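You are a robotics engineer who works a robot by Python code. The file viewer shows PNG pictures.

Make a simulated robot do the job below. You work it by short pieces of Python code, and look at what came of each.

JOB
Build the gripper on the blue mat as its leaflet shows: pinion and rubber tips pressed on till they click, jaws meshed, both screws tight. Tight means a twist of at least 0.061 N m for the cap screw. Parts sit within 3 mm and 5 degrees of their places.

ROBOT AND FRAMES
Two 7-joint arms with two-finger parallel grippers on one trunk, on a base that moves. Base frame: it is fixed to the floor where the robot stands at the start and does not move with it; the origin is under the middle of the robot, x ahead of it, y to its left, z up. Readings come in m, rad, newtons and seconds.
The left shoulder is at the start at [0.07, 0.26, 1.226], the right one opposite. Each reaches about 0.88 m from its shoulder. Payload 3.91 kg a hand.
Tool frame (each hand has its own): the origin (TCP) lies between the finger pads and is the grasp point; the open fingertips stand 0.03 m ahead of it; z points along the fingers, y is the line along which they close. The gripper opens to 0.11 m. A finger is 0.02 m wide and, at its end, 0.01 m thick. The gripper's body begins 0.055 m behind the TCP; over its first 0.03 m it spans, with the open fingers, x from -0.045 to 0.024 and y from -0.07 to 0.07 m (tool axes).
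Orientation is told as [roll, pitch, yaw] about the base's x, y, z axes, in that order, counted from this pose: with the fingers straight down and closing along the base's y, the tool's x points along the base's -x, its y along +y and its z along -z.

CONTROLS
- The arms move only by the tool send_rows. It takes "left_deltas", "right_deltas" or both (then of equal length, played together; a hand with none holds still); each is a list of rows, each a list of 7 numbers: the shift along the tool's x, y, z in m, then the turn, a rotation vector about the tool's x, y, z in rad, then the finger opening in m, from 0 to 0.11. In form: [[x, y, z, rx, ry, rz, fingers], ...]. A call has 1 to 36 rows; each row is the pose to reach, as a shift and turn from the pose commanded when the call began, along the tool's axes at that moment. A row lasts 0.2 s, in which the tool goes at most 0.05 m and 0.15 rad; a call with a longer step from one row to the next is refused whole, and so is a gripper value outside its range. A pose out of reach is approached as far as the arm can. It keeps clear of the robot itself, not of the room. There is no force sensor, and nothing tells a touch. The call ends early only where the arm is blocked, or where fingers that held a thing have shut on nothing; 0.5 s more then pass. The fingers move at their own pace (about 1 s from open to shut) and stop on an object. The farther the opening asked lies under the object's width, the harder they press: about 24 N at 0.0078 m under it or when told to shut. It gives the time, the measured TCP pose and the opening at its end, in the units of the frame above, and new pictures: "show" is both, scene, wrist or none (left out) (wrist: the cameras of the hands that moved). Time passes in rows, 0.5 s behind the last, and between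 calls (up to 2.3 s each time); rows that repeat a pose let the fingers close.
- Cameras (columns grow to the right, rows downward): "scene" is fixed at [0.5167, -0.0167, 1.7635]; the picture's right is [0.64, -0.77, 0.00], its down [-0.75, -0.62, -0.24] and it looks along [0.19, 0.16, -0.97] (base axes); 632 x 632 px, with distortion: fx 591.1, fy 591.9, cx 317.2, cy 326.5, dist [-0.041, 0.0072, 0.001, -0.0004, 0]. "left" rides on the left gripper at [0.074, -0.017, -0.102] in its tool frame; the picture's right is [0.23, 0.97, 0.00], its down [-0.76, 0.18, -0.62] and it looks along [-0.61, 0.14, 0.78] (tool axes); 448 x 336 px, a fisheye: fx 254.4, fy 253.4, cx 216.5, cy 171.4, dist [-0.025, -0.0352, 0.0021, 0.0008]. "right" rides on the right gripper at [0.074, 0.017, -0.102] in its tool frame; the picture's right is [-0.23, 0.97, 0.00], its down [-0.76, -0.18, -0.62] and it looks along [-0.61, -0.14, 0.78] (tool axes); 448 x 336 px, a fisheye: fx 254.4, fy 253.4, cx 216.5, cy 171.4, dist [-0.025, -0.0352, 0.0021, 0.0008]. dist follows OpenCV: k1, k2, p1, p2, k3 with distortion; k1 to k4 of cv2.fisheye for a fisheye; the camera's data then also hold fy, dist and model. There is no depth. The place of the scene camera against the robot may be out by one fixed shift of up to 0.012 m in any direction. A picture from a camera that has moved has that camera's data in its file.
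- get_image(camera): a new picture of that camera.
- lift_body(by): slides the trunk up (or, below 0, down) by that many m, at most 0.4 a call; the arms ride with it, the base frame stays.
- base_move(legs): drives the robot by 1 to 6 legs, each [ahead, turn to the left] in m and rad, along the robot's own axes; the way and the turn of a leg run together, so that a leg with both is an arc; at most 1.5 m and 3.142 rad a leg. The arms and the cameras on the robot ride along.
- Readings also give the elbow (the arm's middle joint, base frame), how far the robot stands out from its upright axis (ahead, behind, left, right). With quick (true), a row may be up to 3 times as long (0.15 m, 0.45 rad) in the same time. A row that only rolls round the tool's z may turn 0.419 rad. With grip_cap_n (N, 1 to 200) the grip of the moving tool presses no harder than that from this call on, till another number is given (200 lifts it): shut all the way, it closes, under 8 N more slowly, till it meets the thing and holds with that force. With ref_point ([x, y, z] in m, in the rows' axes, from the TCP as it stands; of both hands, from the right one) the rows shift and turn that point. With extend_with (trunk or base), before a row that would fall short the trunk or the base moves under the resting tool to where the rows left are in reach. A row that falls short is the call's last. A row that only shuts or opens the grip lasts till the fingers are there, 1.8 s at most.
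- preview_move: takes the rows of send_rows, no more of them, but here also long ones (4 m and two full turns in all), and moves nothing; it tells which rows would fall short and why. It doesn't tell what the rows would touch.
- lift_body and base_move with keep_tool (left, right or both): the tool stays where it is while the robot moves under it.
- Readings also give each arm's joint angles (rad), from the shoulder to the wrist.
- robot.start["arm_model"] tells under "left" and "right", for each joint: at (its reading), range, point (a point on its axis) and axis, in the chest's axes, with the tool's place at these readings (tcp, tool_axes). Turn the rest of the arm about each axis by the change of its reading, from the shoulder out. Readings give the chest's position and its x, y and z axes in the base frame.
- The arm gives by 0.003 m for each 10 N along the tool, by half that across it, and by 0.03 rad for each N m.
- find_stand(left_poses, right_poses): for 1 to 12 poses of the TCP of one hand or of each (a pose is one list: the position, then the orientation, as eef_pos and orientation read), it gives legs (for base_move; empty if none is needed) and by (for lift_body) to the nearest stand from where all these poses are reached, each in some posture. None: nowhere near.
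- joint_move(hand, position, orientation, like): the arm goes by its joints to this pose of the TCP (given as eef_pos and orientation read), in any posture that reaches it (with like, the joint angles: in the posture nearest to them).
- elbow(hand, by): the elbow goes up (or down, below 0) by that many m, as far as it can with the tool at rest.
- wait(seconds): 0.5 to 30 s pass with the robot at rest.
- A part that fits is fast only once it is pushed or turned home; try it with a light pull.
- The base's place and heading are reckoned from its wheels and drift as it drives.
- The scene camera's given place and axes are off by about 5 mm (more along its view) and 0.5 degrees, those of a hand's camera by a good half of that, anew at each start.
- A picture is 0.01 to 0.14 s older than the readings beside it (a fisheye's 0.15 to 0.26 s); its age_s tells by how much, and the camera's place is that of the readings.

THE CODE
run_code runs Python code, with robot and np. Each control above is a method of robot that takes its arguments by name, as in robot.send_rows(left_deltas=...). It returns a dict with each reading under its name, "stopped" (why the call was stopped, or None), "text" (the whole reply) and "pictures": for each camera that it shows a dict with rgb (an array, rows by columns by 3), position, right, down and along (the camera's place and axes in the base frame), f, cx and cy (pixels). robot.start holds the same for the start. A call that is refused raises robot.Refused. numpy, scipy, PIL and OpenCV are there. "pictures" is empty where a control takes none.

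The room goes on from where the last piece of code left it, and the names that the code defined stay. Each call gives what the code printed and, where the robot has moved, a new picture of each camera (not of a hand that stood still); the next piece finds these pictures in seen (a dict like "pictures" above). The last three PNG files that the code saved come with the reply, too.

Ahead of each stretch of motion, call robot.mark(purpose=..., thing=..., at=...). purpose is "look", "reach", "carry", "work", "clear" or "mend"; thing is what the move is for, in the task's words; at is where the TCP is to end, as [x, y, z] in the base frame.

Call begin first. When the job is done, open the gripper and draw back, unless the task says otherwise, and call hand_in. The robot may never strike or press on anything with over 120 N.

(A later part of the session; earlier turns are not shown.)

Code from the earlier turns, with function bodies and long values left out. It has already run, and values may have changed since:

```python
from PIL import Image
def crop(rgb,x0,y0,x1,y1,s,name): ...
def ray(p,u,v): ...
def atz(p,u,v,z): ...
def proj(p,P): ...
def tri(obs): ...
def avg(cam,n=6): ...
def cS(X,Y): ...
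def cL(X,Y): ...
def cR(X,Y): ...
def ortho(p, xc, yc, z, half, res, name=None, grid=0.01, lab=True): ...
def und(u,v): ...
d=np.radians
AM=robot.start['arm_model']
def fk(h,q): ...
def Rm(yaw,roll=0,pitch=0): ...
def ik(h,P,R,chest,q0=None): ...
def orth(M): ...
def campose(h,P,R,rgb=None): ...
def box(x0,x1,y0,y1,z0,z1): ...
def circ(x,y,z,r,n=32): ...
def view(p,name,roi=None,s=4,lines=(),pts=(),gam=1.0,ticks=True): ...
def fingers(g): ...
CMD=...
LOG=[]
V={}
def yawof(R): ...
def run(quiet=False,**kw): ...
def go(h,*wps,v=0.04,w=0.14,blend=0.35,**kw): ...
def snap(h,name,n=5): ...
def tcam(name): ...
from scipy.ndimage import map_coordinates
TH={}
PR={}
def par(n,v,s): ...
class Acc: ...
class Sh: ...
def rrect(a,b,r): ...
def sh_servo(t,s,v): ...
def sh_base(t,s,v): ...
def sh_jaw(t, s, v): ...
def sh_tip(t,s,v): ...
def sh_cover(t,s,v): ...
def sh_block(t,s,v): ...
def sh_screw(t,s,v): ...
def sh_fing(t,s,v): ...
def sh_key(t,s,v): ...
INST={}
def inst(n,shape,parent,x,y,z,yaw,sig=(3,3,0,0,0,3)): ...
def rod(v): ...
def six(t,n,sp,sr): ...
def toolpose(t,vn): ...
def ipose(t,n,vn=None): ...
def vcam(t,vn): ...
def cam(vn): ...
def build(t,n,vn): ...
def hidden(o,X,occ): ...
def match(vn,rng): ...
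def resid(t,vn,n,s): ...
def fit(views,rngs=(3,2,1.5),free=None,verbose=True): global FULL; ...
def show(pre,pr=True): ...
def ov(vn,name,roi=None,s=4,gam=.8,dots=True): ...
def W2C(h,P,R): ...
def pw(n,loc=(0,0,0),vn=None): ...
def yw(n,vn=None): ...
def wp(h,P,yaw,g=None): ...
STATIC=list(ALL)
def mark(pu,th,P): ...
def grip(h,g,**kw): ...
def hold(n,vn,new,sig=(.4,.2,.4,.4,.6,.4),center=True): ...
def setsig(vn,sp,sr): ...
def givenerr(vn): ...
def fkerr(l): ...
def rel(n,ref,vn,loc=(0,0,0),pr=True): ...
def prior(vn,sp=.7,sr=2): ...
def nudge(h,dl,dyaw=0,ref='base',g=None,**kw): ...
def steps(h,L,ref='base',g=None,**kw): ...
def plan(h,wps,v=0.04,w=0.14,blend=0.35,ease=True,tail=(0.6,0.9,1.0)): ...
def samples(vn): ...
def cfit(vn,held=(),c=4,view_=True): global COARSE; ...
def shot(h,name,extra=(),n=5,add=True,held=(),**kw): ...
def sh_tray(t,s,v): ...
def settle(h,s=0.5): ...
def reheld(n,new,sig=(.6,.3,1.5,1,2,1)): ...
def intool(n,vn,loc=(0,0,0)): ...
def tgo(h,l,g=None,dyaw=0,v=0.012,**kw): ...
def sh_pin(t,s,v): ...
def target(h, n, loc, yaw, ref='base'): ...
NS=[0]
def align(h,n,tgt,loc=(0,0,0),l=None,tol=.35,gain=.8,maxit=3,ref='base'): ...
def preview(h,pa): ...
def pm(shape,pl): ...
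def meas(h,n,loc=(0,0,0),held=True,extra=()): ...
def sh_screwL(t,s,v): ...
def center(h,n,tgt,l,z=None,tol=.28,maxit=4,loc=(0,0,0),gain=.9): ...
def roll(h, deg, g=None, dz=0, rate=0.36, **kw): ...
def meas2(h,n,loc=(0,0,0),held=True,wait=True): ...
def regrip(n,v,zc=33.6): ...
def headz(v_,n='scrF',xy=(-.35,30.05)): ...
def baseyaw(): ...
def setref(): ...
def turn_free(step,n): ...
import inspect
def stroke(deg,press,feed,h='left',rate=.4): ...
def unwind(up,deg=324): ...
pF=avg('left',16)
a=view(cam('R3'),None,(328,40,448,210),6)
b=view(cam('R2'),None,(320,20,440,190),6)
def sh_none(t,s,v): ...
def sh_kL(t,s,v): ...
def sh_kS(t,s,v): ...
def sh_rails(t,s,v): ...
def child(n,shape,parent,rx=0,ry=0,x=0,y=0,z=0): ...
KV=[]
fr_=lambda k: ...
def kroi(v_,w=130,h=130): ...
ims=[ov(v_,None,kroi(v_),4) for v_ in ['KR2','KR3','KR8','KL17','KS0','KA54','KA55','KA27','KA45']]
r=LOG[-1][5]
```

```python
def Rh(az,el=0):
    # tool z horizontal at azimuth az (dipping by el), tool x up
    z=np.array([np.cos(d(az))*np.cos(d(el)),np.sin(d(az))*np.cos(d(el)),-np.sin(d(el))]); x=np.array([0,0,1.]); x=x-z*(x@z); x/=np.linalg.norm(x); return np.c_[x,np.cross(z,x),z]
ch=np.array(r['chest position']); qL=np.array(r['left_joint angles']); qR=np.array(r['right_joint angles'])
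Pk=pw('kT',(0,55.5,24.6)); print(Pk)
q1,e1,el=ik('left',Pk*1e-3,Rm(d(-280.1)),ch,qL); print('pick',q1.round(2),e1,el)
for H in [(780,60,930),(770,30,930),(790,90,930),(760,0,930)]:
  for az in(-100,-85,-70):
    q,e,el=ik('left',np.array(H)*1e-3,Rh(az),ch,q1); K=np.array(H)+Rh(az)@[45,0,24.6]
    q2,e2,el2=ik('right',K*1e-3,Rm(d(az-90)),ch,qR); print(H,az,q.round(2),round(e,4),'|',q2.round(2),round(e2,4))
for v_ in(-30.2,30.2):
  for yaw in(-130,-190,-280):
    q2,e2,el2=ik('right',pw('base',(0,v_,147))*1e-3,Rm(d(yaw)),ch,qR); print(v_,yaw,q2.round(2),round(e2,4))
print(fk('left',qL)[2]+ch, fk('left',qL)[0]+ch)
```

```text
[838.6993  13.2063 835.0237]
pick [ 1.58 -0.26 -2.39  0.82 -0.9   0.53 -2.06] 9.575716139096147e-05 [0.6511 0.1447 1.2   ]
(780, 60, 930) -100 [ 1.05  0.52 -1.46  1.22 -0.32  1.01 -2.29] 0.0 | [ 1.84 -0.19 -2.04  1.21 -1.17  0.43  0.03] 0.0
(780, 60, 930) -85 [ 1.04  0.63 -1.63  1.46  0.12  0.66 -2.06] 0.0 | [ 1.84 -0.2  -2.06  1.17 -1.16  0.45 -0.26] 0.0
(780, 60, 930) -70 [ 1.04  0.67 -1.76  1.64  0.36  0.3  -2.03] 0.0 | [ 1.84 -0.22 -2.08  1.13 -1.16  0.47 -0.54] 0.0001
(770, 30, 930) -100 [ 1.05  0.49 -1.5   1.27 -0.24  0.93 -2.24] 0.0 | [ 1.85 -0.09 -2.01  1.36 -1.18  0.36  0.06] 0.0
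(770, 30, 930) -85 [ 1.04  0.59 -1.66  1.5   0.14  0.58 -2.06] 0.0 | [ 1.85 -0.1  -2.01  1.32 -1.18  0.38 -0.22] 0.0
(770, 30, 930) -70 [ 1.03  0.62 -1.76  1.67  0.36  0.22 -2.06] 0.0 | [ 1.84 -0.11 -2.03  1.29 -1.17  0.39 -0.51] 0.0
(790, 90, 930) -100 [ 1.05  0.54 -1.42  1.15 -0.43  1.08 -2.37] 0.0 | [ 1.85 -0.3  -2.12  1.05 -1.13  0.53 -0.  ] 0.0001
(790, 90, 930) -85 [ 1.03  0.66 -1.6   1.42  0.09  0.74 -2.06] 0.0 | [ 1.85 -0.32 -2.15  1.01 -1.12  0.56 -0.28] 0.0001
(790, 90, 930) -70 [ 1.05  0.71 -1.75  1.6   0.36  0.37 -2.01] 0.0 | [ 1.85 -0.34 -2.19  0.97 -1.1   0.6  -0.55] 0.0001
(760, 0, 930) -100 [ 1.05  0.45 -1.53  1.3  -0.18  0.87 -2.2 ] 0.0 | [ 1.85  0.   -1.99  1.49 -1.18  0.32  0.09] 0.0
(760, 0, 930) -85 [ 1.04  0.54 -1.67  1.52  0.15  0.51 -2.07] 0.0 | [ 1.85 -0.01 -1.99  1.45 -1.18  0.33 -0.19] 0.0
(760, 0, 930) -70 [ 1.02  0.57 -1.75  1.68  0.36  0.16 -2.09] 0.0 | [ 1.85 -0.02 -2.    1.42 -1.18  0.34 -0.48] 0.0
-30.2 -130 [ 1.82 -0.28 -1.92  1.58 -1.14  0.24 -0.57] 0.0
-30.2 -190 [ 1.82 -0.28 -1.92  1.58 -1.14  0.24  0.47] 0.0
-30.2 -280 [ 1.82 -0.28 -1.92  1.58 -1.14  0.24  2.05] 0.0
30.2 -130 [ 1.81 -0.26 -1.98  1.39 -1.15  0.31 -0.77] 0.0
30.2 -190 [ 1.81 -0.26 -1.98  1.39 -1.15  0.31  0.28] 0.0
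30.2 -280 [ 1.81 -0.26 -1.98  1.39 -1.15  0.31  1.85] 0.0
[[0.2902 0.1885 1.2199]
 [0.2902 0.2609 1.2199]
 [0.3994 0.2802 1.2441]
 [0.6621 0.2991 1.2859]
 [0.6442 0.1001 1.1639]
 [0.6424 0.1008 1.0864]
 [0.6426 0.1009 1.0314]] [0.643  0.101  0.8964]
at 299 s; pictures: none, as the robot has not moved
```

```python
Pk=pw('kT',(0,55.0,24.6)); yk=TH['kT:rz']-270
P0,R0_,_=CMD['left']
preview('left',[(P0+[0,0,.06],R0_,.02),wp('left',Pk+[-20,10,95],yk,.02),wp('left',Pk,yk,.02),wp('left',Pk+[0,0,40],yk,.02),(np.array([.8,.05,.915]),Rh(-85),.02)])
mark('clear','second screw',P0*1e3+[0,0,60])
run(left=[(P0+[0,0,.003],R0_,0.0),(P0+[0,0,.006],R0_,0.0),(P0+[0,0,.0065],R0_,0.018)],quiet=True)
mark('reach','hex key',Pk)
go('left',(P0+[0.005,0,.07],R0_,.02),wp('left',Pk+[-25,12,105],yk,.02),wp('left',Pk+[0,0,25],yk,.02))
settle('left'); STATIC+=['kTL','kTS','rails']; shot('left','L41',add=False); intool('kT','L41',(0,55,0)); ov('L41','a.png',(110,10,330,230),4)
```

```text
every row is in reach
left t 303.8 cmd [0.8386 0.0127 0.86  ] yaw 79.8 err mm [ 0.8  0.4 -1. ] mrad [ 1.  3. -2.] gap 0.0183 q [1.581, -0.216, -2.218, 0.81, -1.075, 0.44, -2.18]
settled 304.3 [ 0.8  0.4 -0.9] [ 1.  3. -2.]
L41 base 0.20 tipA 0.27 tipB 0.29 servoB 0.26 trayB 0.16 pinB 0.15 jawF 0.43 jawN 0.25 covB 0.16 kTL 0.33 kTS 0.31 rails 0.32 fing 0.25 x=-0.46 y=-1.49 z=-0.80 rx=-0.36 ry=-4.10 rz=-2.49
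kT in tool [-1.53  0.02 48.8 ] yaw diff -89.86
at 304 s; pictures: scene, left, a.png
```

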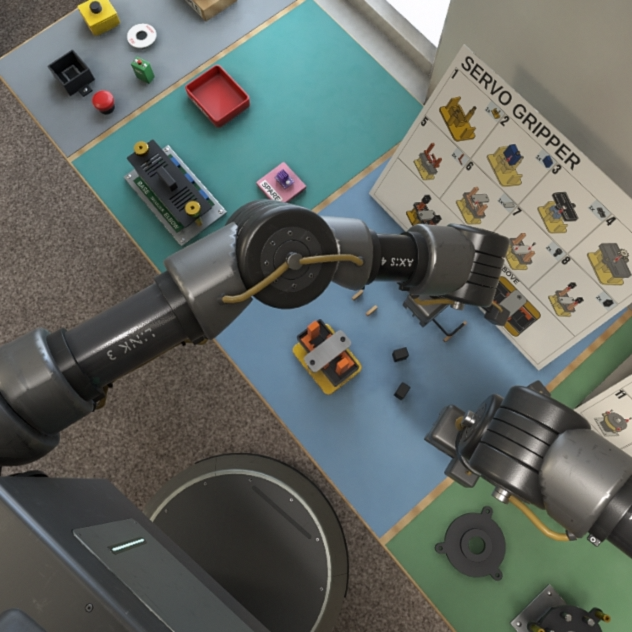

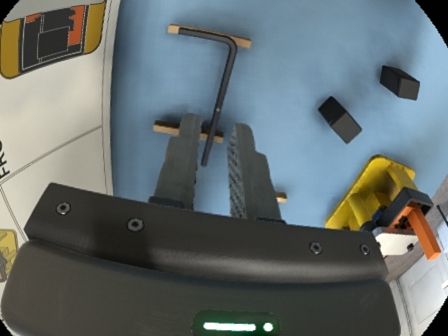

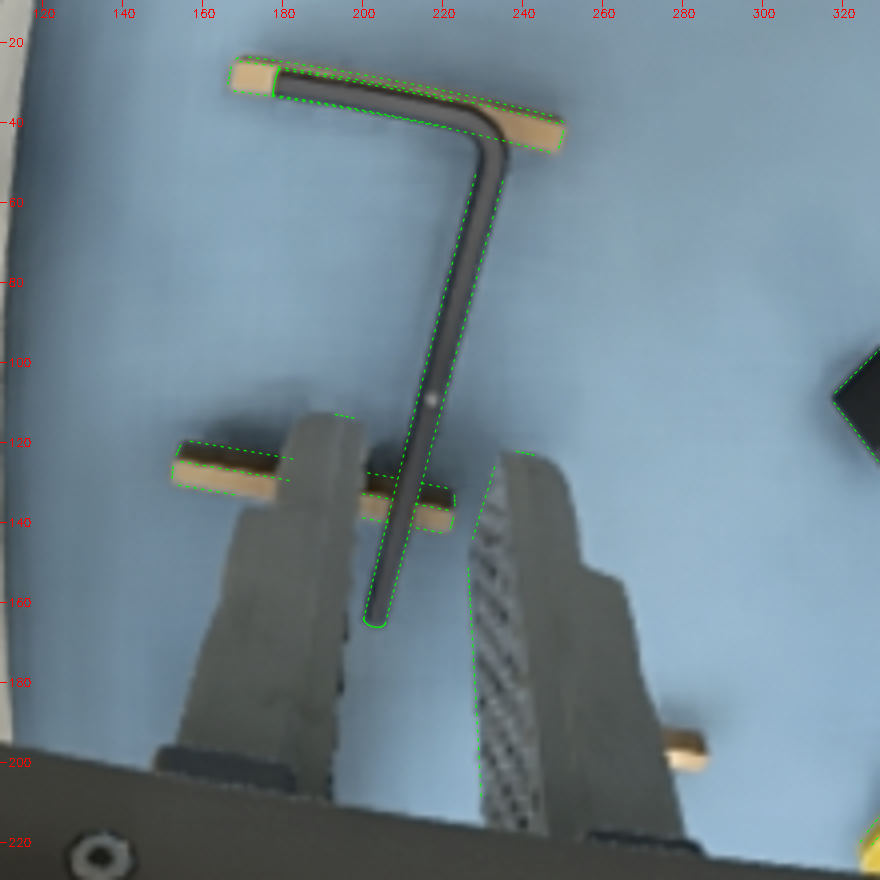

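```python
tgo('left',(-0.7,0,24.0),quiet=True); grip('left',0.0)
settle('left'); par('kT:ry',0,15)
for k in('x','y','z','rz'): par('kT:'+k,TH['kT:'+k],1)
KT0={k:TH[k] for k in TH if k.startswith('kT:')}
shot('left','L42',held=['kT'],add=False); intool('kT','L42',(0,55,0)); print(show('kT',False)); ov('L42','a.png',(110,0,330,220),4)
```

```text
left t 306.4 cmd [0.8387 0.0134 0.836 ] yaw 79.8 err mm [ 0.6 -3.2 -0.2] mrad [-1.  3. -2.] gap 0.0036 q [1.531, -0.239, -2.257, 0.745, -1.044, 0.45, -2.192]
settled 306.9 [ 0.6 -3.2 -0.2] [-1.  3. -2.]
L42 base 0.20 tipA 0.28 tipB 0.33 block 0.45 servoB 0.33 trayB 0.16 pinB 0.56 jawF 0.56 jawN 0.26 covB 0.17 kTL 0.40 kTS 0.29 rails 0.22 fing 0.17 x=-0.02 y=-2.95 z=-0.53 rx=-2.67 ry=-3.44 rz=-1.72
kT in tool [-2.38  0.06 24.27] yaw diff -90.12
x=829.27 y=-41.36 z=10.68 rx=0.00 ry=-0.28 rz=-10.38
at 307 s; pictures: scene, left, a.png
```

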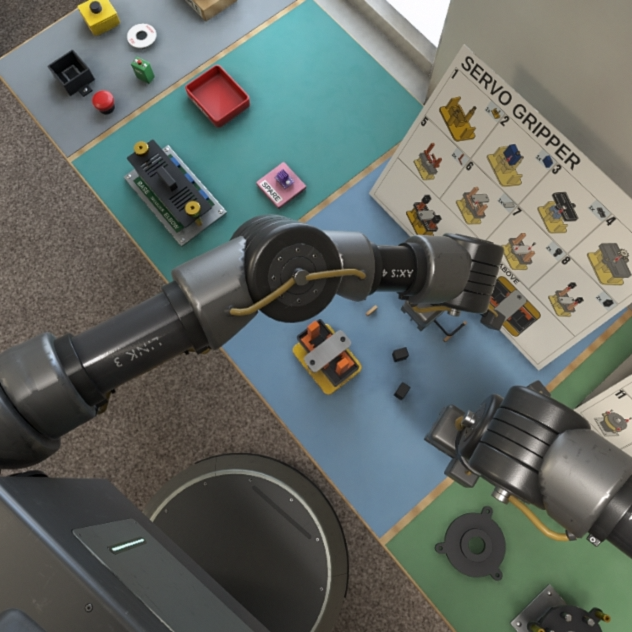

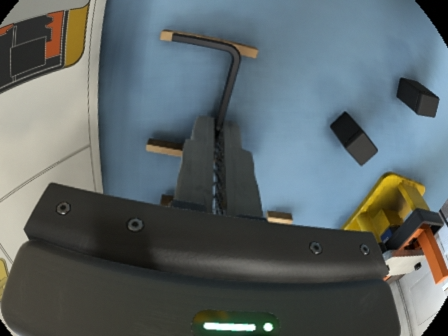

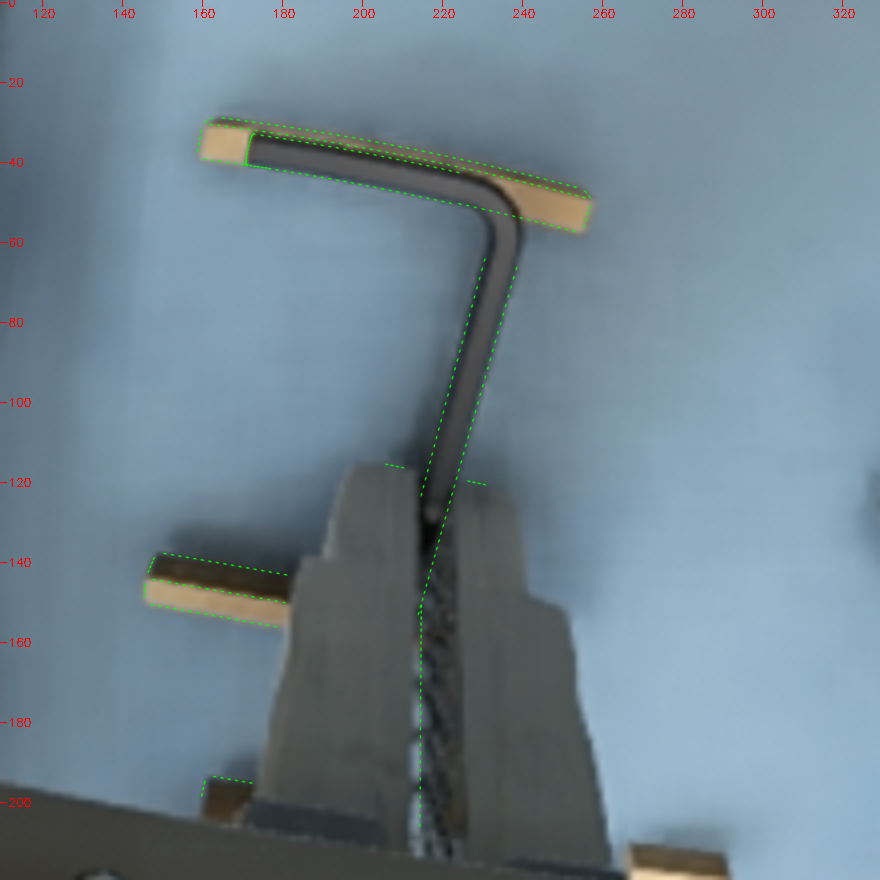

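```python
for n_ in('kTL','kTS'): STATIC.remove(n_)
STATIC.append('kT'); hold('kT','L42','kH',(.5,.2,.5,1,8,.4)); child('kHL',sh_kL,'kH',rx=-90); child('kHS',sh_kS,'kH',ry=90)
PICK=[CMD['left'][0].copy(),CMD['left'][1].copy()]
H=np.array([800,50,915.]); RH_=Rh(-85); C_=H+RH_@[TH['kH:x'],0,TH['kH:z']]; print(C_)
P0,R0_,_=CMD['left']
pl=plan('left',[(P0+[0,0,.035],R0_,0.),(H*1e-3,RH_,0.)],v=.025)
pr=plan('right',[wp('right',C_+[0,0,45],-175,.02)],v=.035)
pr=[tuple(CMD['right'])]*max(0,len(pl)+1-len(pr))+pr; print(len(pl),len(pr))
def hull(h,P,R):
    g=np.array([[x,y,z] for x in(-45,-10,24) for y in(-70,-35,0,35,70) for z in(-55,-85,-120)]+[[74+a,(17 if h=='right' else -17)+b,-102+c] for a in(-22,22) for b in(-22,22) for c in(-35,10)]+[[45*np.cos(a),45*np.sin(a),z] for a in np.arange(0,6.2,.785) for z in(-150,-200,-260)],float); return g@R.T+P*1e3
from scipy.spatial.distance import cdist
print([int(cdist(hull('left',*pl[min(i,len(pl)-1)][:2]),hull('right',*pr[i][:2])).min()) for i in range(len(pr))])
mark('carry','hex key',H)
run(left=pl,right=pr); settle('left'); settle('right')
shot('left','L43',['kHL','kHS'],held=['kH'],add=False); print(show('kH',False)); ov('L43','a.png',(60,0,400,240),3)
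```

```text
held [52.6204  0.1724 24.433 ] -90.12231064137967
[802.1295  25.66   967.6204]
16 17
[115, 100, 103, 115, 132, 143, 156, 150, 131, 113, 98, 87, 84, 77, 74, 73, 73]
code111:14: UserWarning: Gimbal lock detected. Setting third angle to zero since it is not possible to uniquely determine all angles.
  run(left=pl,right=pr); settle('left'); settle('right')
left t 310.6 cmd [0.8   0.05  0.915] yaw 0.0 err mm [ 0.4 -1.6 -1.4] mrad [-2.  2. -2.] gap 0.0036 q [0.951, 0.557, -1.443, 1.335, -0.079, 0.719, -2.18]
right t 310.6 cmd [0.8023 0.0253 1.0119] yaw -175.1 err mm [ 0.4 -1.8  0.5] mrad [ 4. -1.  2.] gap 0.0199 q [1.888, -0.206, -2.056, 1.073, -1.218, 0.534, -0.368]
settled 311.1 [ 0.1 -1.8 -1.5] [-2.  3. -3.]
settled 311.6 [ 0.2 -2.1  0.7] [ 6. -2.  2.]
L43 tipA 0.30 jawF 0.43 jawN 0.35 covB 0.60 rails 0.21 kHL 0.27 kHS 0.20 fing 0.44 x=-0.91 y=-1.29 z=-2.83 rx=1.56 ry=1.35 rz=-0.12
x=52.85 y=0.13 z=24.22 rx=0.05 ry=0.30 rz=-90.28
at 312 s; pictures: scene, right, left, a.png
```

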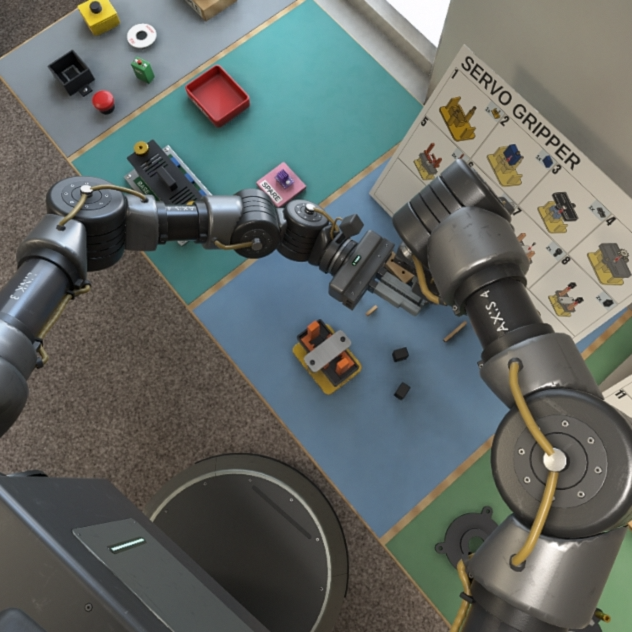

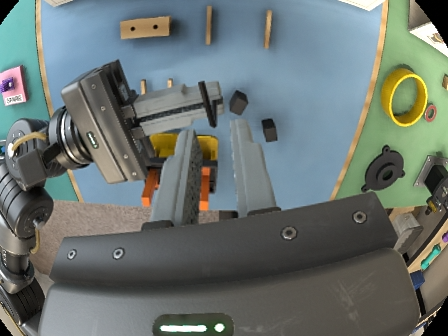

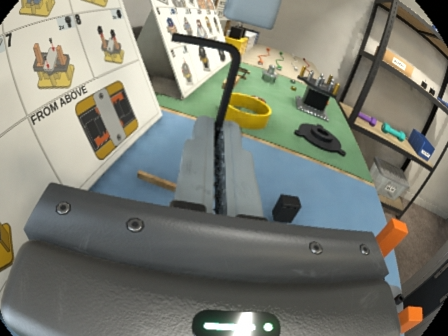

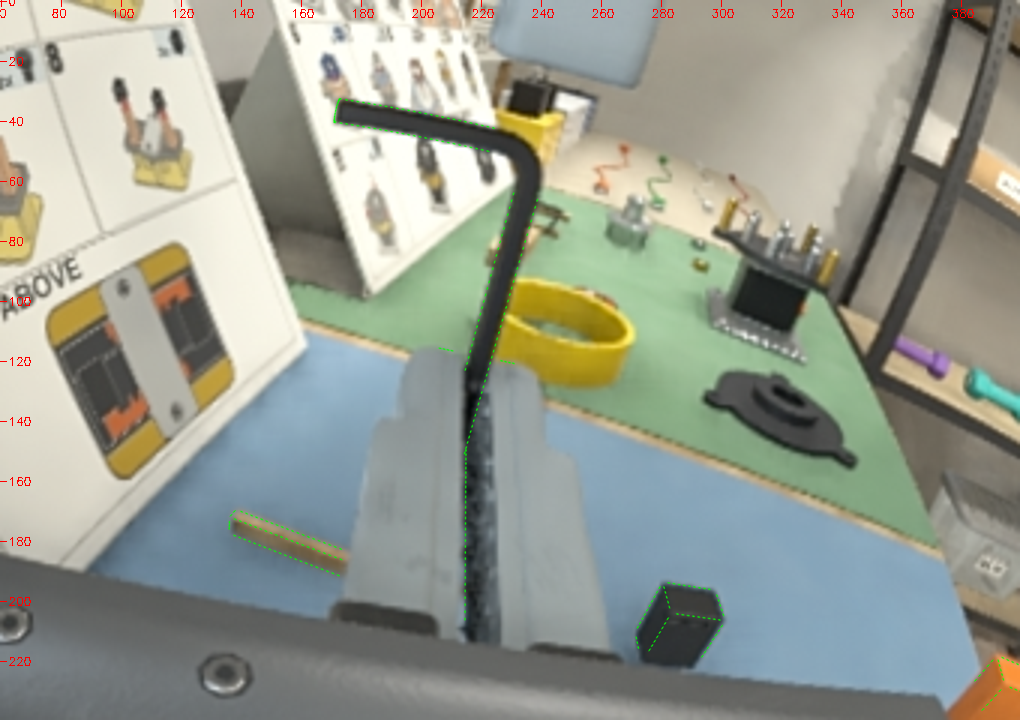

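```python
def keyinst(n,parent,src,sig):
    inst(n,sh_none,parent,*[TH[src+':'+k] for k in('x','y','z','rz')],sig)
    for k in('rx','ry'): TH[n+':'+k]=PR[n+':'+k][0]=TH[src+':'+k]
    child(n+'L',sh_kL,n,rx=-90); child(n+'S',sh_kS,n,ry=90)
def sh_fingO(gap):
    def f(t,s,v):
        g=gap/2+.5
        for k in(1,-1): s.box(-9.8,9.8,k*g,k*(g+9.5),-31,60,edges=''); s.box(-9.8,9.8,k*g,k*(g+15),-8,60,edges='')
        s.box(-24,45,-70,70,55,130,edges='')
    return f
keyinst('kX','tool@L43','kH',(1,1.5,1.5,0,1,0)); inst('fL',sh_fingO(3.6),'tool@L43',0,0,0,0,(0,)*6)
shot('right','R21',['kXL','kXS'],held=['kX'],add=False,occ=['fL']); print(show('kX',False))
for loc in[(0,0,0),(0,40,0),(0,92.7,0),(33,0,0)]: intool('kX','R21',loc)
ov('R21','a.png',(110,0,330,180),5)
```

```text
R21 base 0.40 tipA 0.18 tipB 0.27 block 0.24 trayB 0.40 jawF 0.39 jawN 0.58 rails 0.22 kXL 0.11 kXS 0.35 fing 0.24 x=1.01 y=-2.78 z=0.57 rx=6.24 ry=-3.59 rz=4.39
x=52.67 y=-0.29 z=23.88 rx=0.05 ry=-0.25 rz=-90.28
kX in tool [-1.67 -1.92 48.4 ] yaw diff 179.79
kX in tool [-1.71 -2.   88.4 ] yaw diff 179.79
kX in tool [ -1.77  -2.09 141.1 ] yaw diff 179.79
kX in tool [31.33 -1.81 48.43] yaw diff 179.79
at 312 s; pictures: a.png
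```

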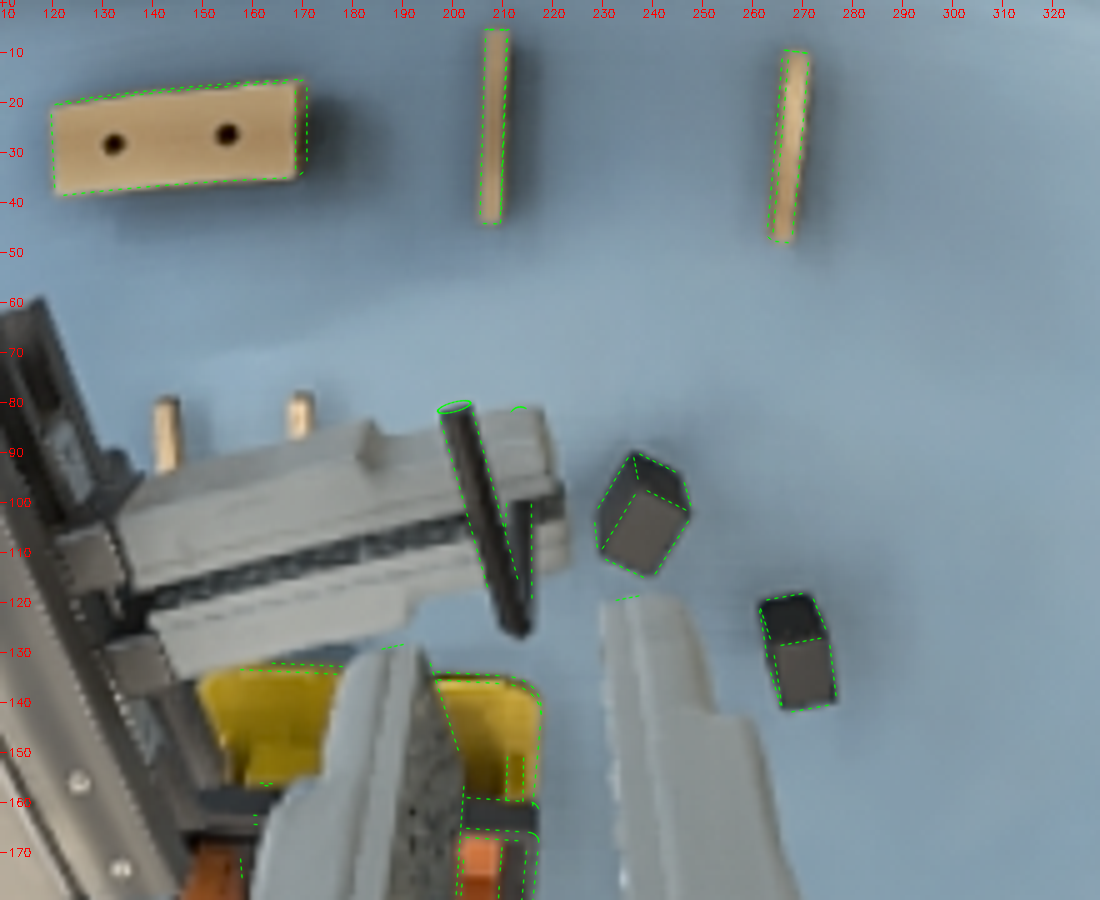

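```python
mark('reach','hex key',CMD['right'][0]*1e3+[0,0,-54])
tgo('right',(-0.5,-1.4,54.0),v=.02); settle('right')
shot('left','L44',['kHL','kHS'],add=False) if False else None
for k,s_ in zip(('x','y','z'),(1,1.5,1.5)): par('kX:'+k,TH['kX:'+k],s_*.3)
shot('right','R22',['kXL','kXS'],held=['kX'],add=False,occ=['fL']); print(show('kX',False))
for loc in[(0,0,0),(0,40,0),(33,0,0)]: intool('kX','R22',loc)
ov('R22','a.png',(110,20,330,220),5)
```

```text
right t 313.0 cmd [0.8016 0.0267 0.9579] yaw -175.1 err mm [ 1.1 -0.5 -0.8] mrad [ 4. -1.  2.] gap 0.0199 q [1.787, -0.218, -2.084, 1.054, -1.168, 0.457, -0.354]
settled 313.5 [ 1.2 -0.5 -1.1] [ 6. -0.  2.]
R22 base 0.79 tipA 0.30 tipB 0.36 block 0.21 trayB 0.21 jawF 0.48 rails 0.18 kXL 0.25 kXS 0.17 fing 0.27 x=1.76 y=-0.65 z=-0.44 rx=6.67 ry=-0.29 rz=4.59
x=52.70 y=-0.14 z=23.79 rx=0.05 ry=0.09 rz=-90.28
kX in tool [-2.05  1.11 -6.66] yaw diff 179.78
kX in tool [-1.96  1.3  33.34] yaw diff 179.78
kX in tool [30.95  1.24 -6.74] yaw diff 179.78
at 314 s; pictures: scene, right, a.png
```

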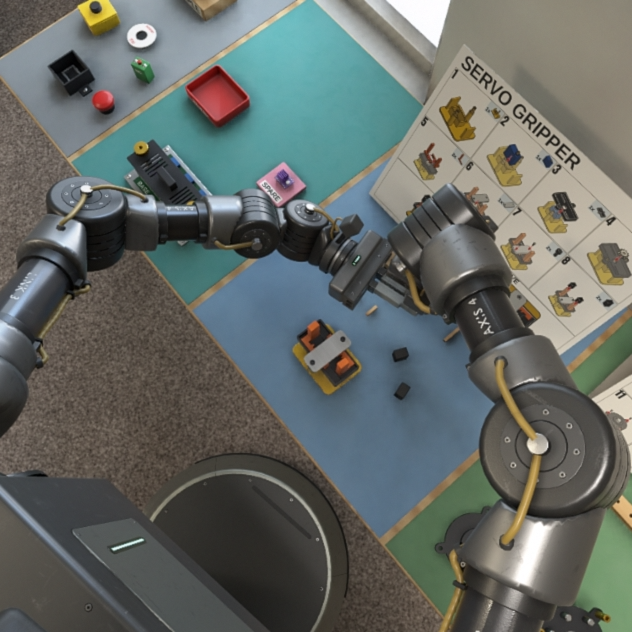

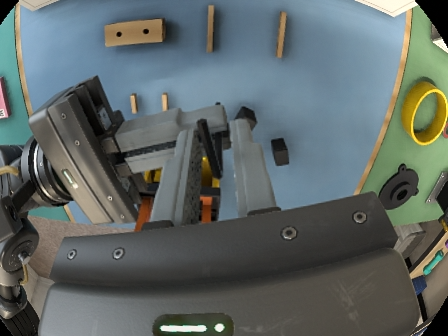

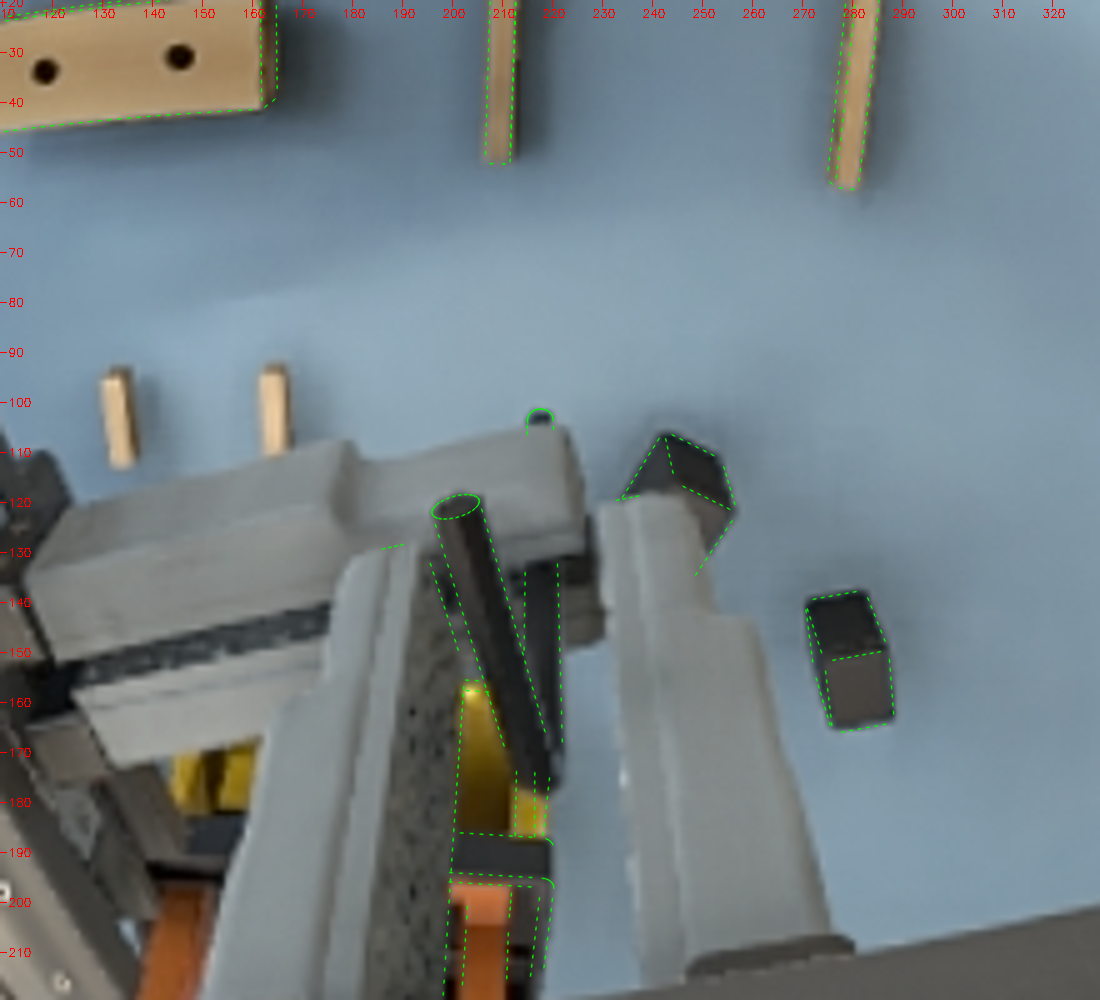

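```python
P0,R0_,_=CMD['right']; Pn=P0+R0_@[0,.0004,0]
run(right=[(Pn,R0_,.02),(Pn,R0_,0.0)]); settle('right'); print(LOG[-1][5]['right_finger_gap'])
assert 0.002<LOG[-1][5]['right_finger_gap']<0.0046
grip('left',0.02); settle('left'); settle('right')
HAND=dict(L=[CMD['left'][0].copy(),CMD['left'][1].copy()],R=[CMD['right'][0].copy(),CMD['right'][1].copy()])
pL=avg('left',8); pR=avg('right',8)
view(pL,'a.png',(130,0,330,200),5,gam=.7); view(pR,'b.png',(130,40,330,220),5,gam=.7)
```

```text
right t 314.4 cmd [0.8017 0.0263 0.9579] yaw -175.1 err mm [ 0.3 -1.1 -1.3] mrad [ 2. -3.  2.] gap 0.0036 q [1.787, -0.22, -2.087, 1.051, -1.168, 0.457, -0.356]
settled 314.9 [ 0.3 -1.1 -1. ] [-2. -2.  0.]
0.0036
code13:3: UserWarning: Gimbal lock detected. Setting third angle to zero since it is not possible to uniquely determine all angles.
  def grip(h,g,**kw): return run(**{h:[(CMD[h][0],CMD[h][1],g)]},**kw)
left t 315.7 cmd [0.8   0.05  0.915] yaw 0.0 err mm [ 0.3 -1.4 -1.3] mrad [-4.  0. -4.] gap 0.0203 q [0.951, 0.555, -1.443, 1.332, -0.077, 0.723, -2.18]
settled 316.2 [ 0.3 -1.2 -1.3] [-3.  0. -2.]
settled 316.7 [ 0.4  0.1 -0.2] [ 2. -2.  2.]
at 317 s; pictures: scene, right, left, a.png, b.png
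```

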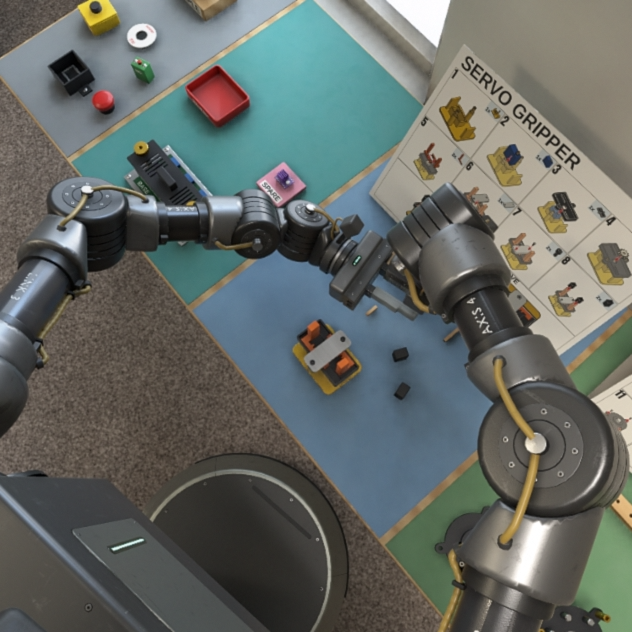

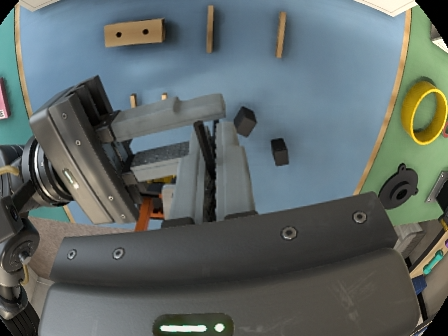

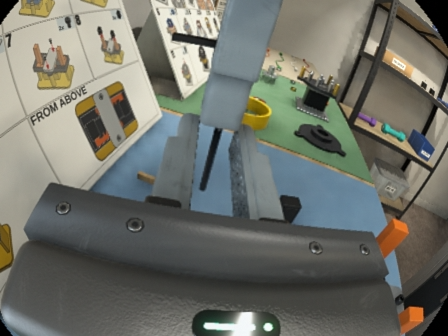

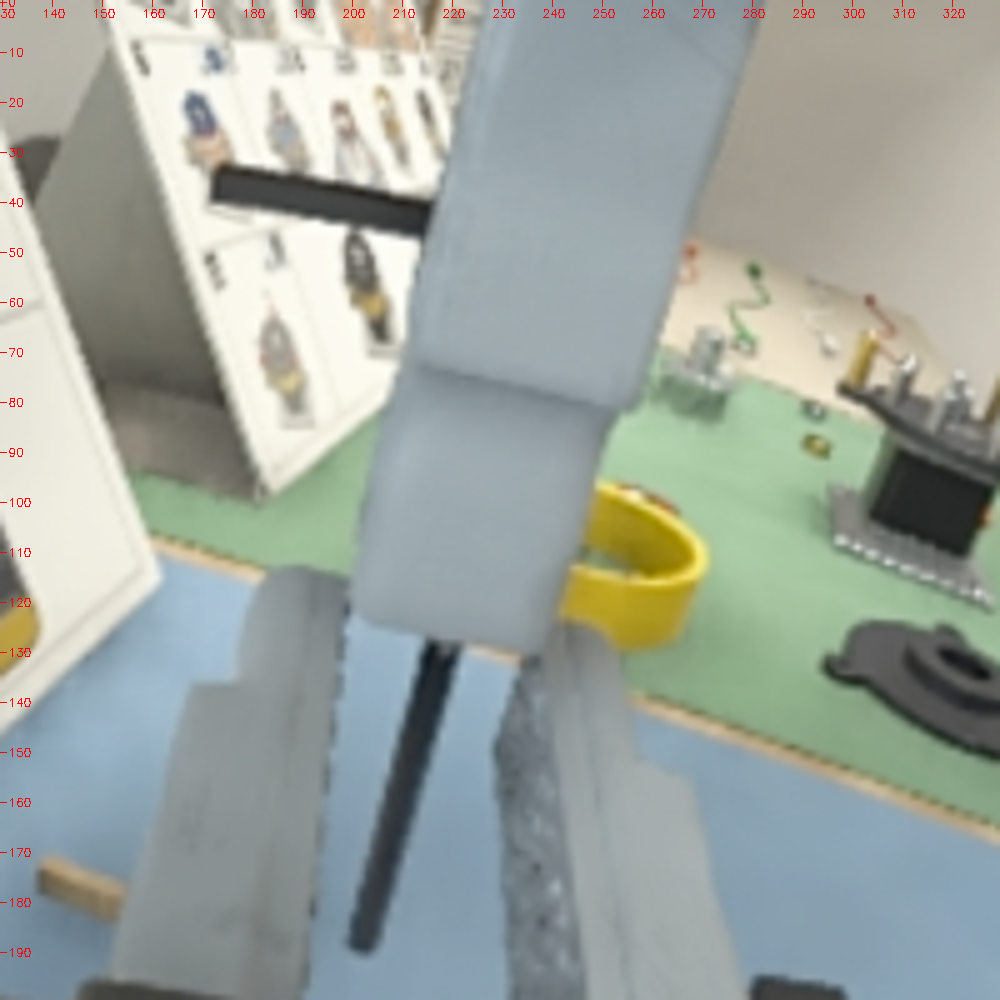

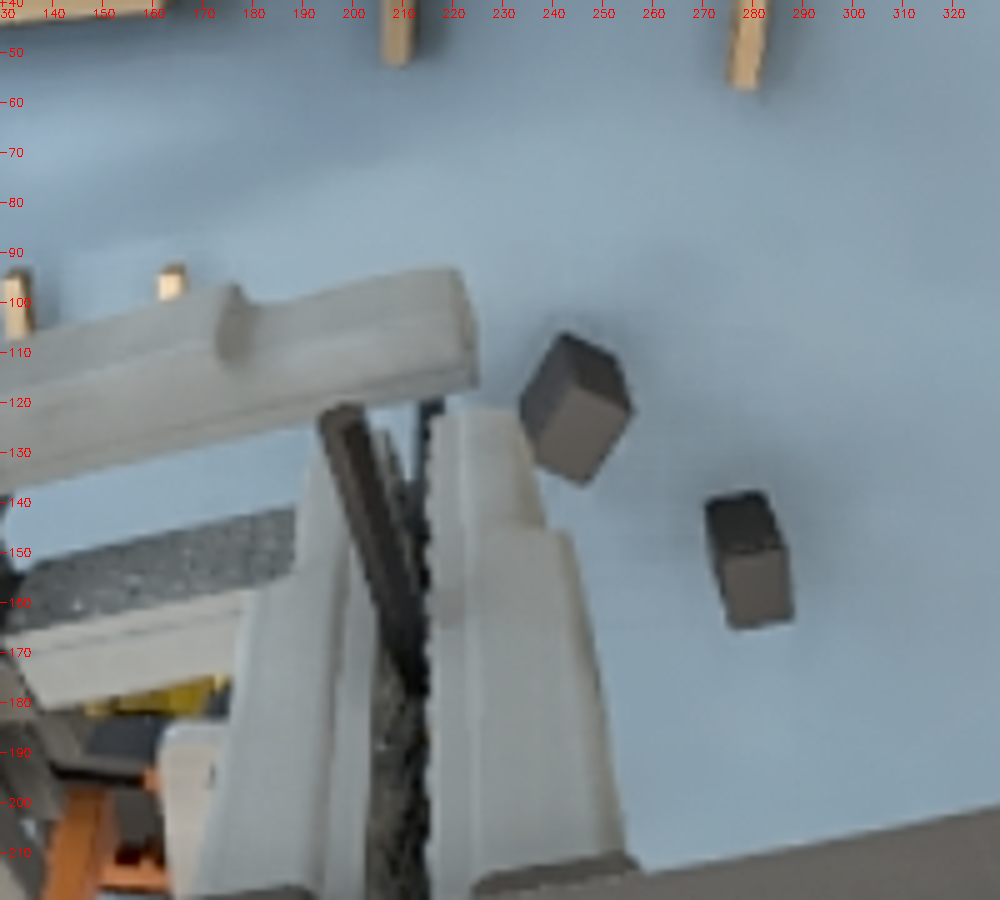

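```python
inst('fL2',sh_fingO(20.3),'tool@L43',0,0,0,0,(0,)*6)
def keyR(n,parent,x,z,sig):
    # origin: the long end; z up along the long arm; short arm along tool +x
    inst(n,lambda t,s,v:s.cyl(0,0,t('y.r'),0,t('y.L')-7,edges='bv'),parent,x,0,z,180,sig); child(n+'S',sh_kS,n,ry=90,z=TH['y.L'])
keyR('kR','tool@R23',-1.5,86.0,(1,.2,1,.3,.5,.5))
V['R23']=dict(h='right',P=CMD['right'][0].copy(),R=CMD['right'][1].copy())
shot('right','R23',['kR','kRS'],held=['kR'],add=False,occ=['fL2']); print(show('kR',False))
def sh_fR(t,s,v):
    g=2.3; w=t('fr.w',9.8,.4)
    s.line([[w,g+13,-4],[w,g+13,30]]); s.line([[-w,g+13,-4],[-w,g+13,30]]); s.line([[w,g+8,-28],[w,g+8,-16]]); s.line([[-w,g+8,-28],[-w,g+8,-16]])
inst('fRe',sh_fR,'tool@R23',0,0,0,0,(0,)*6)
def sh_fRo(t,s,v): s.box(-11,11,2.3,4,-35,60,edges='')
inst('fRo',sh_fRo,'tool@R23',0,0,0,0,(0,)*6)
print(pw('fRe',(0,10,0))-pw('fRe'))
```

```text
R23 base 0.36 tipA 0.22 tipB 0.29 block 0.24 trayB 0.74 jawF 0.60 jawN 0.33 covB 0.36 rails 0.23 kR 0.53 kRS 0.28 fing 0.36 x=1.64 y=0.10 z=-0.30 rx=2.39 ry=-1.88 rz=3.34
x=-2.07 y=-0.02 z=85.56 rx=-0.17 ry=0.18 rz=179.92
[ 0.9048 -9.959  -0.005 ]
at 317 s; pictures: none, as the robot has not moved
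```

```python
par('fRe:rz',180,0); par('fRo:rz',180,0)
shot('left','L44',['kR','kRS','fRe'],held=['kR'],add=False,occ=['fRo']); print(show('kR',False))
fit(['R23','L44'],(1.5,1.2,1.2),free=lambda k:k.split(':')[0] in('kR','vL44','vR23') or k=='fr.w'); print(show('kR'),TH['fr.w'])
ov('L44','a.png',(130,0,330,200),5); intool('kR','R23',(0,0,92.7))
```

```text
L44 tipA 0.21 jawF 0.21 jawN 0.40 covB 0.54 rails 0.16 kR 0.23 kRS 0.21 fRe 0.59 fing 0.29 x=-1.23 y=-1.85 z=-2.96 rx=-1.19 ry=-2.21 rz=-0.14
x=-2.81 y=0.00 z=85.40 rx=-0.05 ry=0.21 rz=180.03
R23 base 0.34 tipA 0.21 tipB 0.29 block 0.23 trayB 0.64 jawF 0.65 jawN 0.30 covB 0.38 rails 0.23 kR 0.37 kRS 0.24 fing 0.35 x=1.75 y=0.10 z=-0.27 rx=2.37 ry=-1.21 rz=3.29
L44 tipA 0.21 jawF 0.20 jawN 0.53 covB 0.51 rails 0.16 kR 0.23 kRS 0.22 fRe 0.48 fing 0.29 x=-1.05 y=-1.77 z=-2.89 rx=-1.28 ry=-1.85 rz=-0.48
kR x=-2.70(0.21) y=-0.01(0.16) z=85.34(0.25) rx=-0.15(0.13) ry=0.21(0.12) rz=179.95(0.31)
None 9.95280894056433
kR in tool [-3.05 -0.25 -7.36] yaw diff 179.96
at 317 s; pictures: a.png
```

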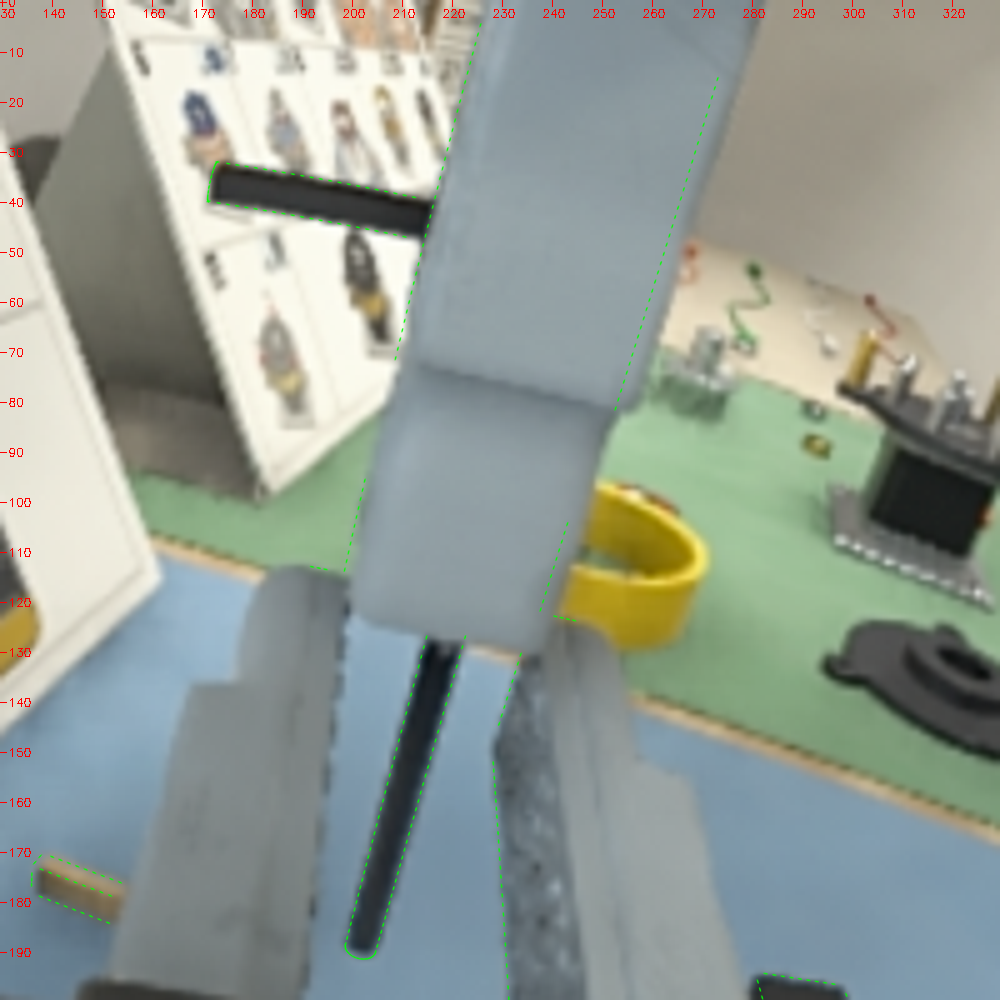

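```python
TH['kR:x']+=1.1; TH['vR23:x']-=.3; TH['vL44:x']+=.8; TH['kR:z']=86
fit(['R23','L44'],(1.5,1.2,1.2),free=lambda k:k.split(':')[0] in('kR','vL44','vR23') or k=='fr.w'); print(show('kR'),TH['fr.w'])
ov('L44','a.png',(130,0,330,200),5)
def hexang(p,rgb,c,rr=(1.6,2.5)):
    g=rgb.astype(float).mean(2); a=np.arange(0,360,5); out=0
    for r_ in np.linspace(*rr,6):
        u=proj(p,(c+np.c_[r_*np.cos(d(a)),r_*np.sin(d(a)),0*a])*1e-3); out=out+(map_coordinates(g,[u[:,1],u[:,0]],order=3)*np.exp(6j*d(a))).mean()/6
    return np.degrees(np.angle(out))/6%60,abs(out)
pA=cam('A78')
c=np.array(atz(pA,*(np.array([420,397])/30+[220,22]-.5),.866))*1e3 if len(inspect.signature(atz).parameters)==4 else np.array(atz(pA,np.array([420,397])/30+[220,22]-.5,.866))*1e3
print(c,pw('base',(0,30.2,65.5)),hexang(pA,pF['rgb'],c.ravel()),hexang(pA,V['A78']['rgb'],c.ravel()),TH['base:rz'],show('scrF',False))
```

```text
R23 base 0.32 tipA 0.21 tipB 0.31 block 0.24 trayB 0.60 jawF 0.64 jawN 0.31 covB 0.41 rails 0.24 kR 0.44 kRS 0.30 fing 0.36 x=1.61 y=0.13 z=-0.25 rx=2.21 ry=-1.94 rz=3.28
L44 tipA 0.41 jawF 0.20 jawN 0.73 covB 0.33 rails 0.17 kR 0.23 kRS 0.23 fRe 0.31 fing 0.28 x=-0.31 y=-1.37 z=-2.61 rx=-2.02 ry=-1.02 rz=-1.39
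kR x=-1.96(0.13) y=-0.09(0.15) z=85.16(0.23) rx=-0.12(0.13) ry=0.10(0.10) rz=179.78(0.30)
None 10.05154917516316
[700.8348  84.517  866.    ] [701.4292  84.7865 865.9855] (np.float64(41.91831864962961), np.float64(2.4441323539716926)) (np.float64(41.95472760190391), np.float64(2.516676583615351)) -102.24197618588532 x=-0.20 y=30.15 z=63.00 rx=0.00 ry=0.00 rz=0.00
at 317 s; pictures: a.png
```

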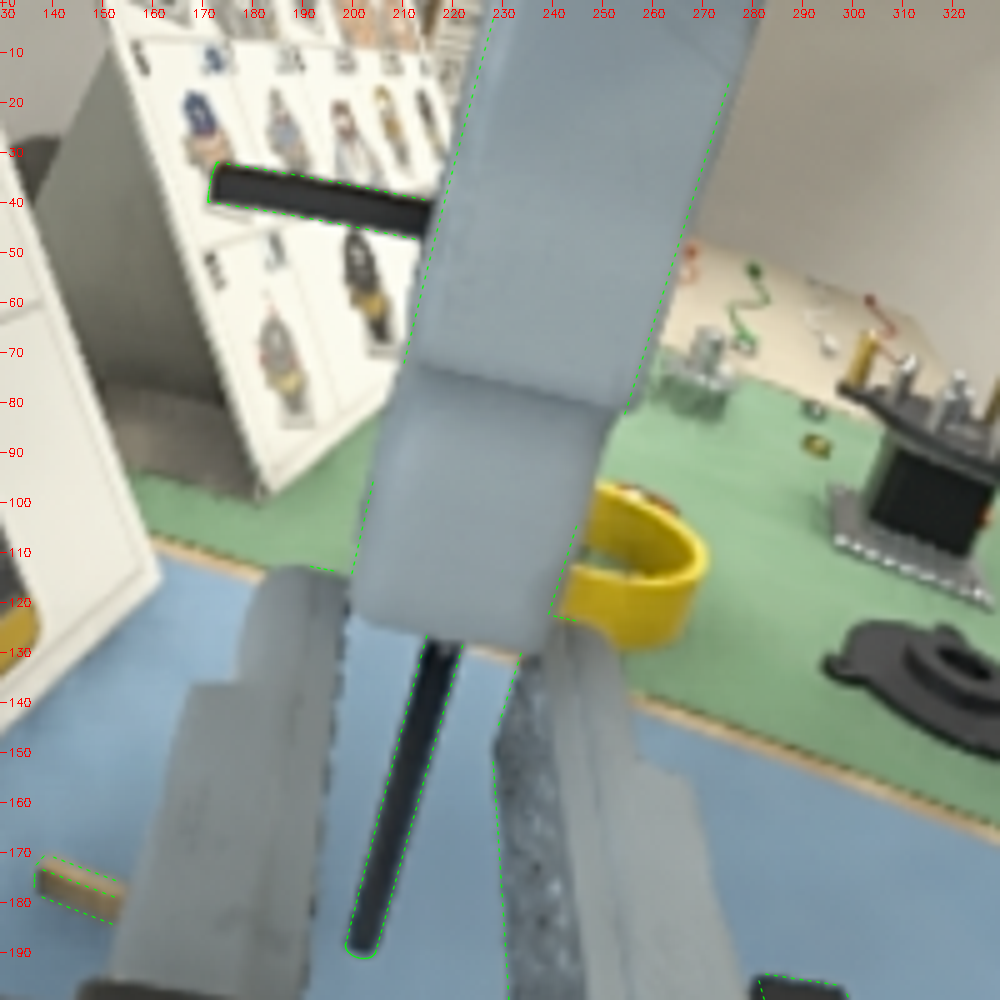

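```python
keyR('kY','tool',-1.9,85.3,(.2,.25,.3,.2,.15,.3))
PL,RL,_=CMD['left']
mark('clear','hex key',PL*1e3+RL@[0,0,-70])
pl=plan('left',[(PL+RL@[0,0,-.07],RL,.02)],v=.025)
def ktarget(loc,yaw): return pw('base',loc)-Rm(d(yaw))@[TH['kY:x'],TH['kY:y'],TH['kY:z']]
T=ktarget((-.2,30.1,73),-138); print(T)
pr=[tuple(CMD['right'])]*3+plan('right',[wp('right',T+[12,-10,12],-139,0.),wp('right',T,-138,0.)],v=.025)
print([int(cdist(hull('left',*pl[min(i,len(pl)-1)][:2]),hull('right',*pr[i][:2])).min()) for i in range(len(pr))])
run(left=pl,quiet=True)
mark('carry','hex key',T)
run(right=pr[3:]); settle('right')
def kmeas(wait=True,free=('kY',)):
    if wait: settle('right')
    for k in('x','y','rz'): par('base:'+k,TH['base:'+k],3)
    NS[0]+=1; vn='A%d'%NS[0]; shot('right',vn,['kY','kYS'],held=list(free)+['base'],add=False,n=8); print(' base',show('base',False),'| key',show('kY',False),'gap',V[vn]['gap'])
    l=rel('kY','base',vn)[0]; print(' cmd z - tip z %.2f'%(CMD['right'][0][2]*1e3-l[2])); return l,vn
inst('scrN',INST['scrF'][0],'base',-.1,-30.25,63,0,(0,)*6); STATIC.append('scrN')
l,vn=kmeas(False); ov(vn,'a.png',(120,30,320,230),5)
```

```text
[702.7858  86.2745 958.7855]
[57, 80, 100, 101, 95, 90, 90, 90, 78, 73, 70, 69]
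right t 320.2 cmd [0.7029 0.0861 0.9583] yaw -138.1 err mm [ 2.4  0.3 -0.6] mrad [-4. -1. -6.] gap 0.0036 q [1.878, -0.291, -2.051, 1.391, -1.056, 0.387, -0.592]
settled 320.7 [ 2.7 -0.  -0.5] [-4. -1. -6.]
A79 base 0.32 tipA 0.17 tipB 0.22 trayB 0.25 jawF 0.20 jawN 0.58 covB 0.38 scrF 0.38 rails 0.10 scrN 0.24 kY 0.33 kYS 0.24 fing 0.45 x=2.04 y=-0.07 z=-0.94 rx=-2.34 ry=0.13 rz=-4.15
 base x=672.04 y=91.34 z=0.00 rx=0.00 ry=0.00 rz=-102.29 | key x=-2.00 y=0.05 z=85.16 rx=-0.12 ry=0.08 rz=179.94 gap 0.0036
kY (0, 0, 0) in base [ 0.   32.13 72.21] yaw,ry,rx [143.99   0.04  -0.32]
 cmd z - tip z 886.06
at 321 s; pictures: scene, right, left, a.png
```

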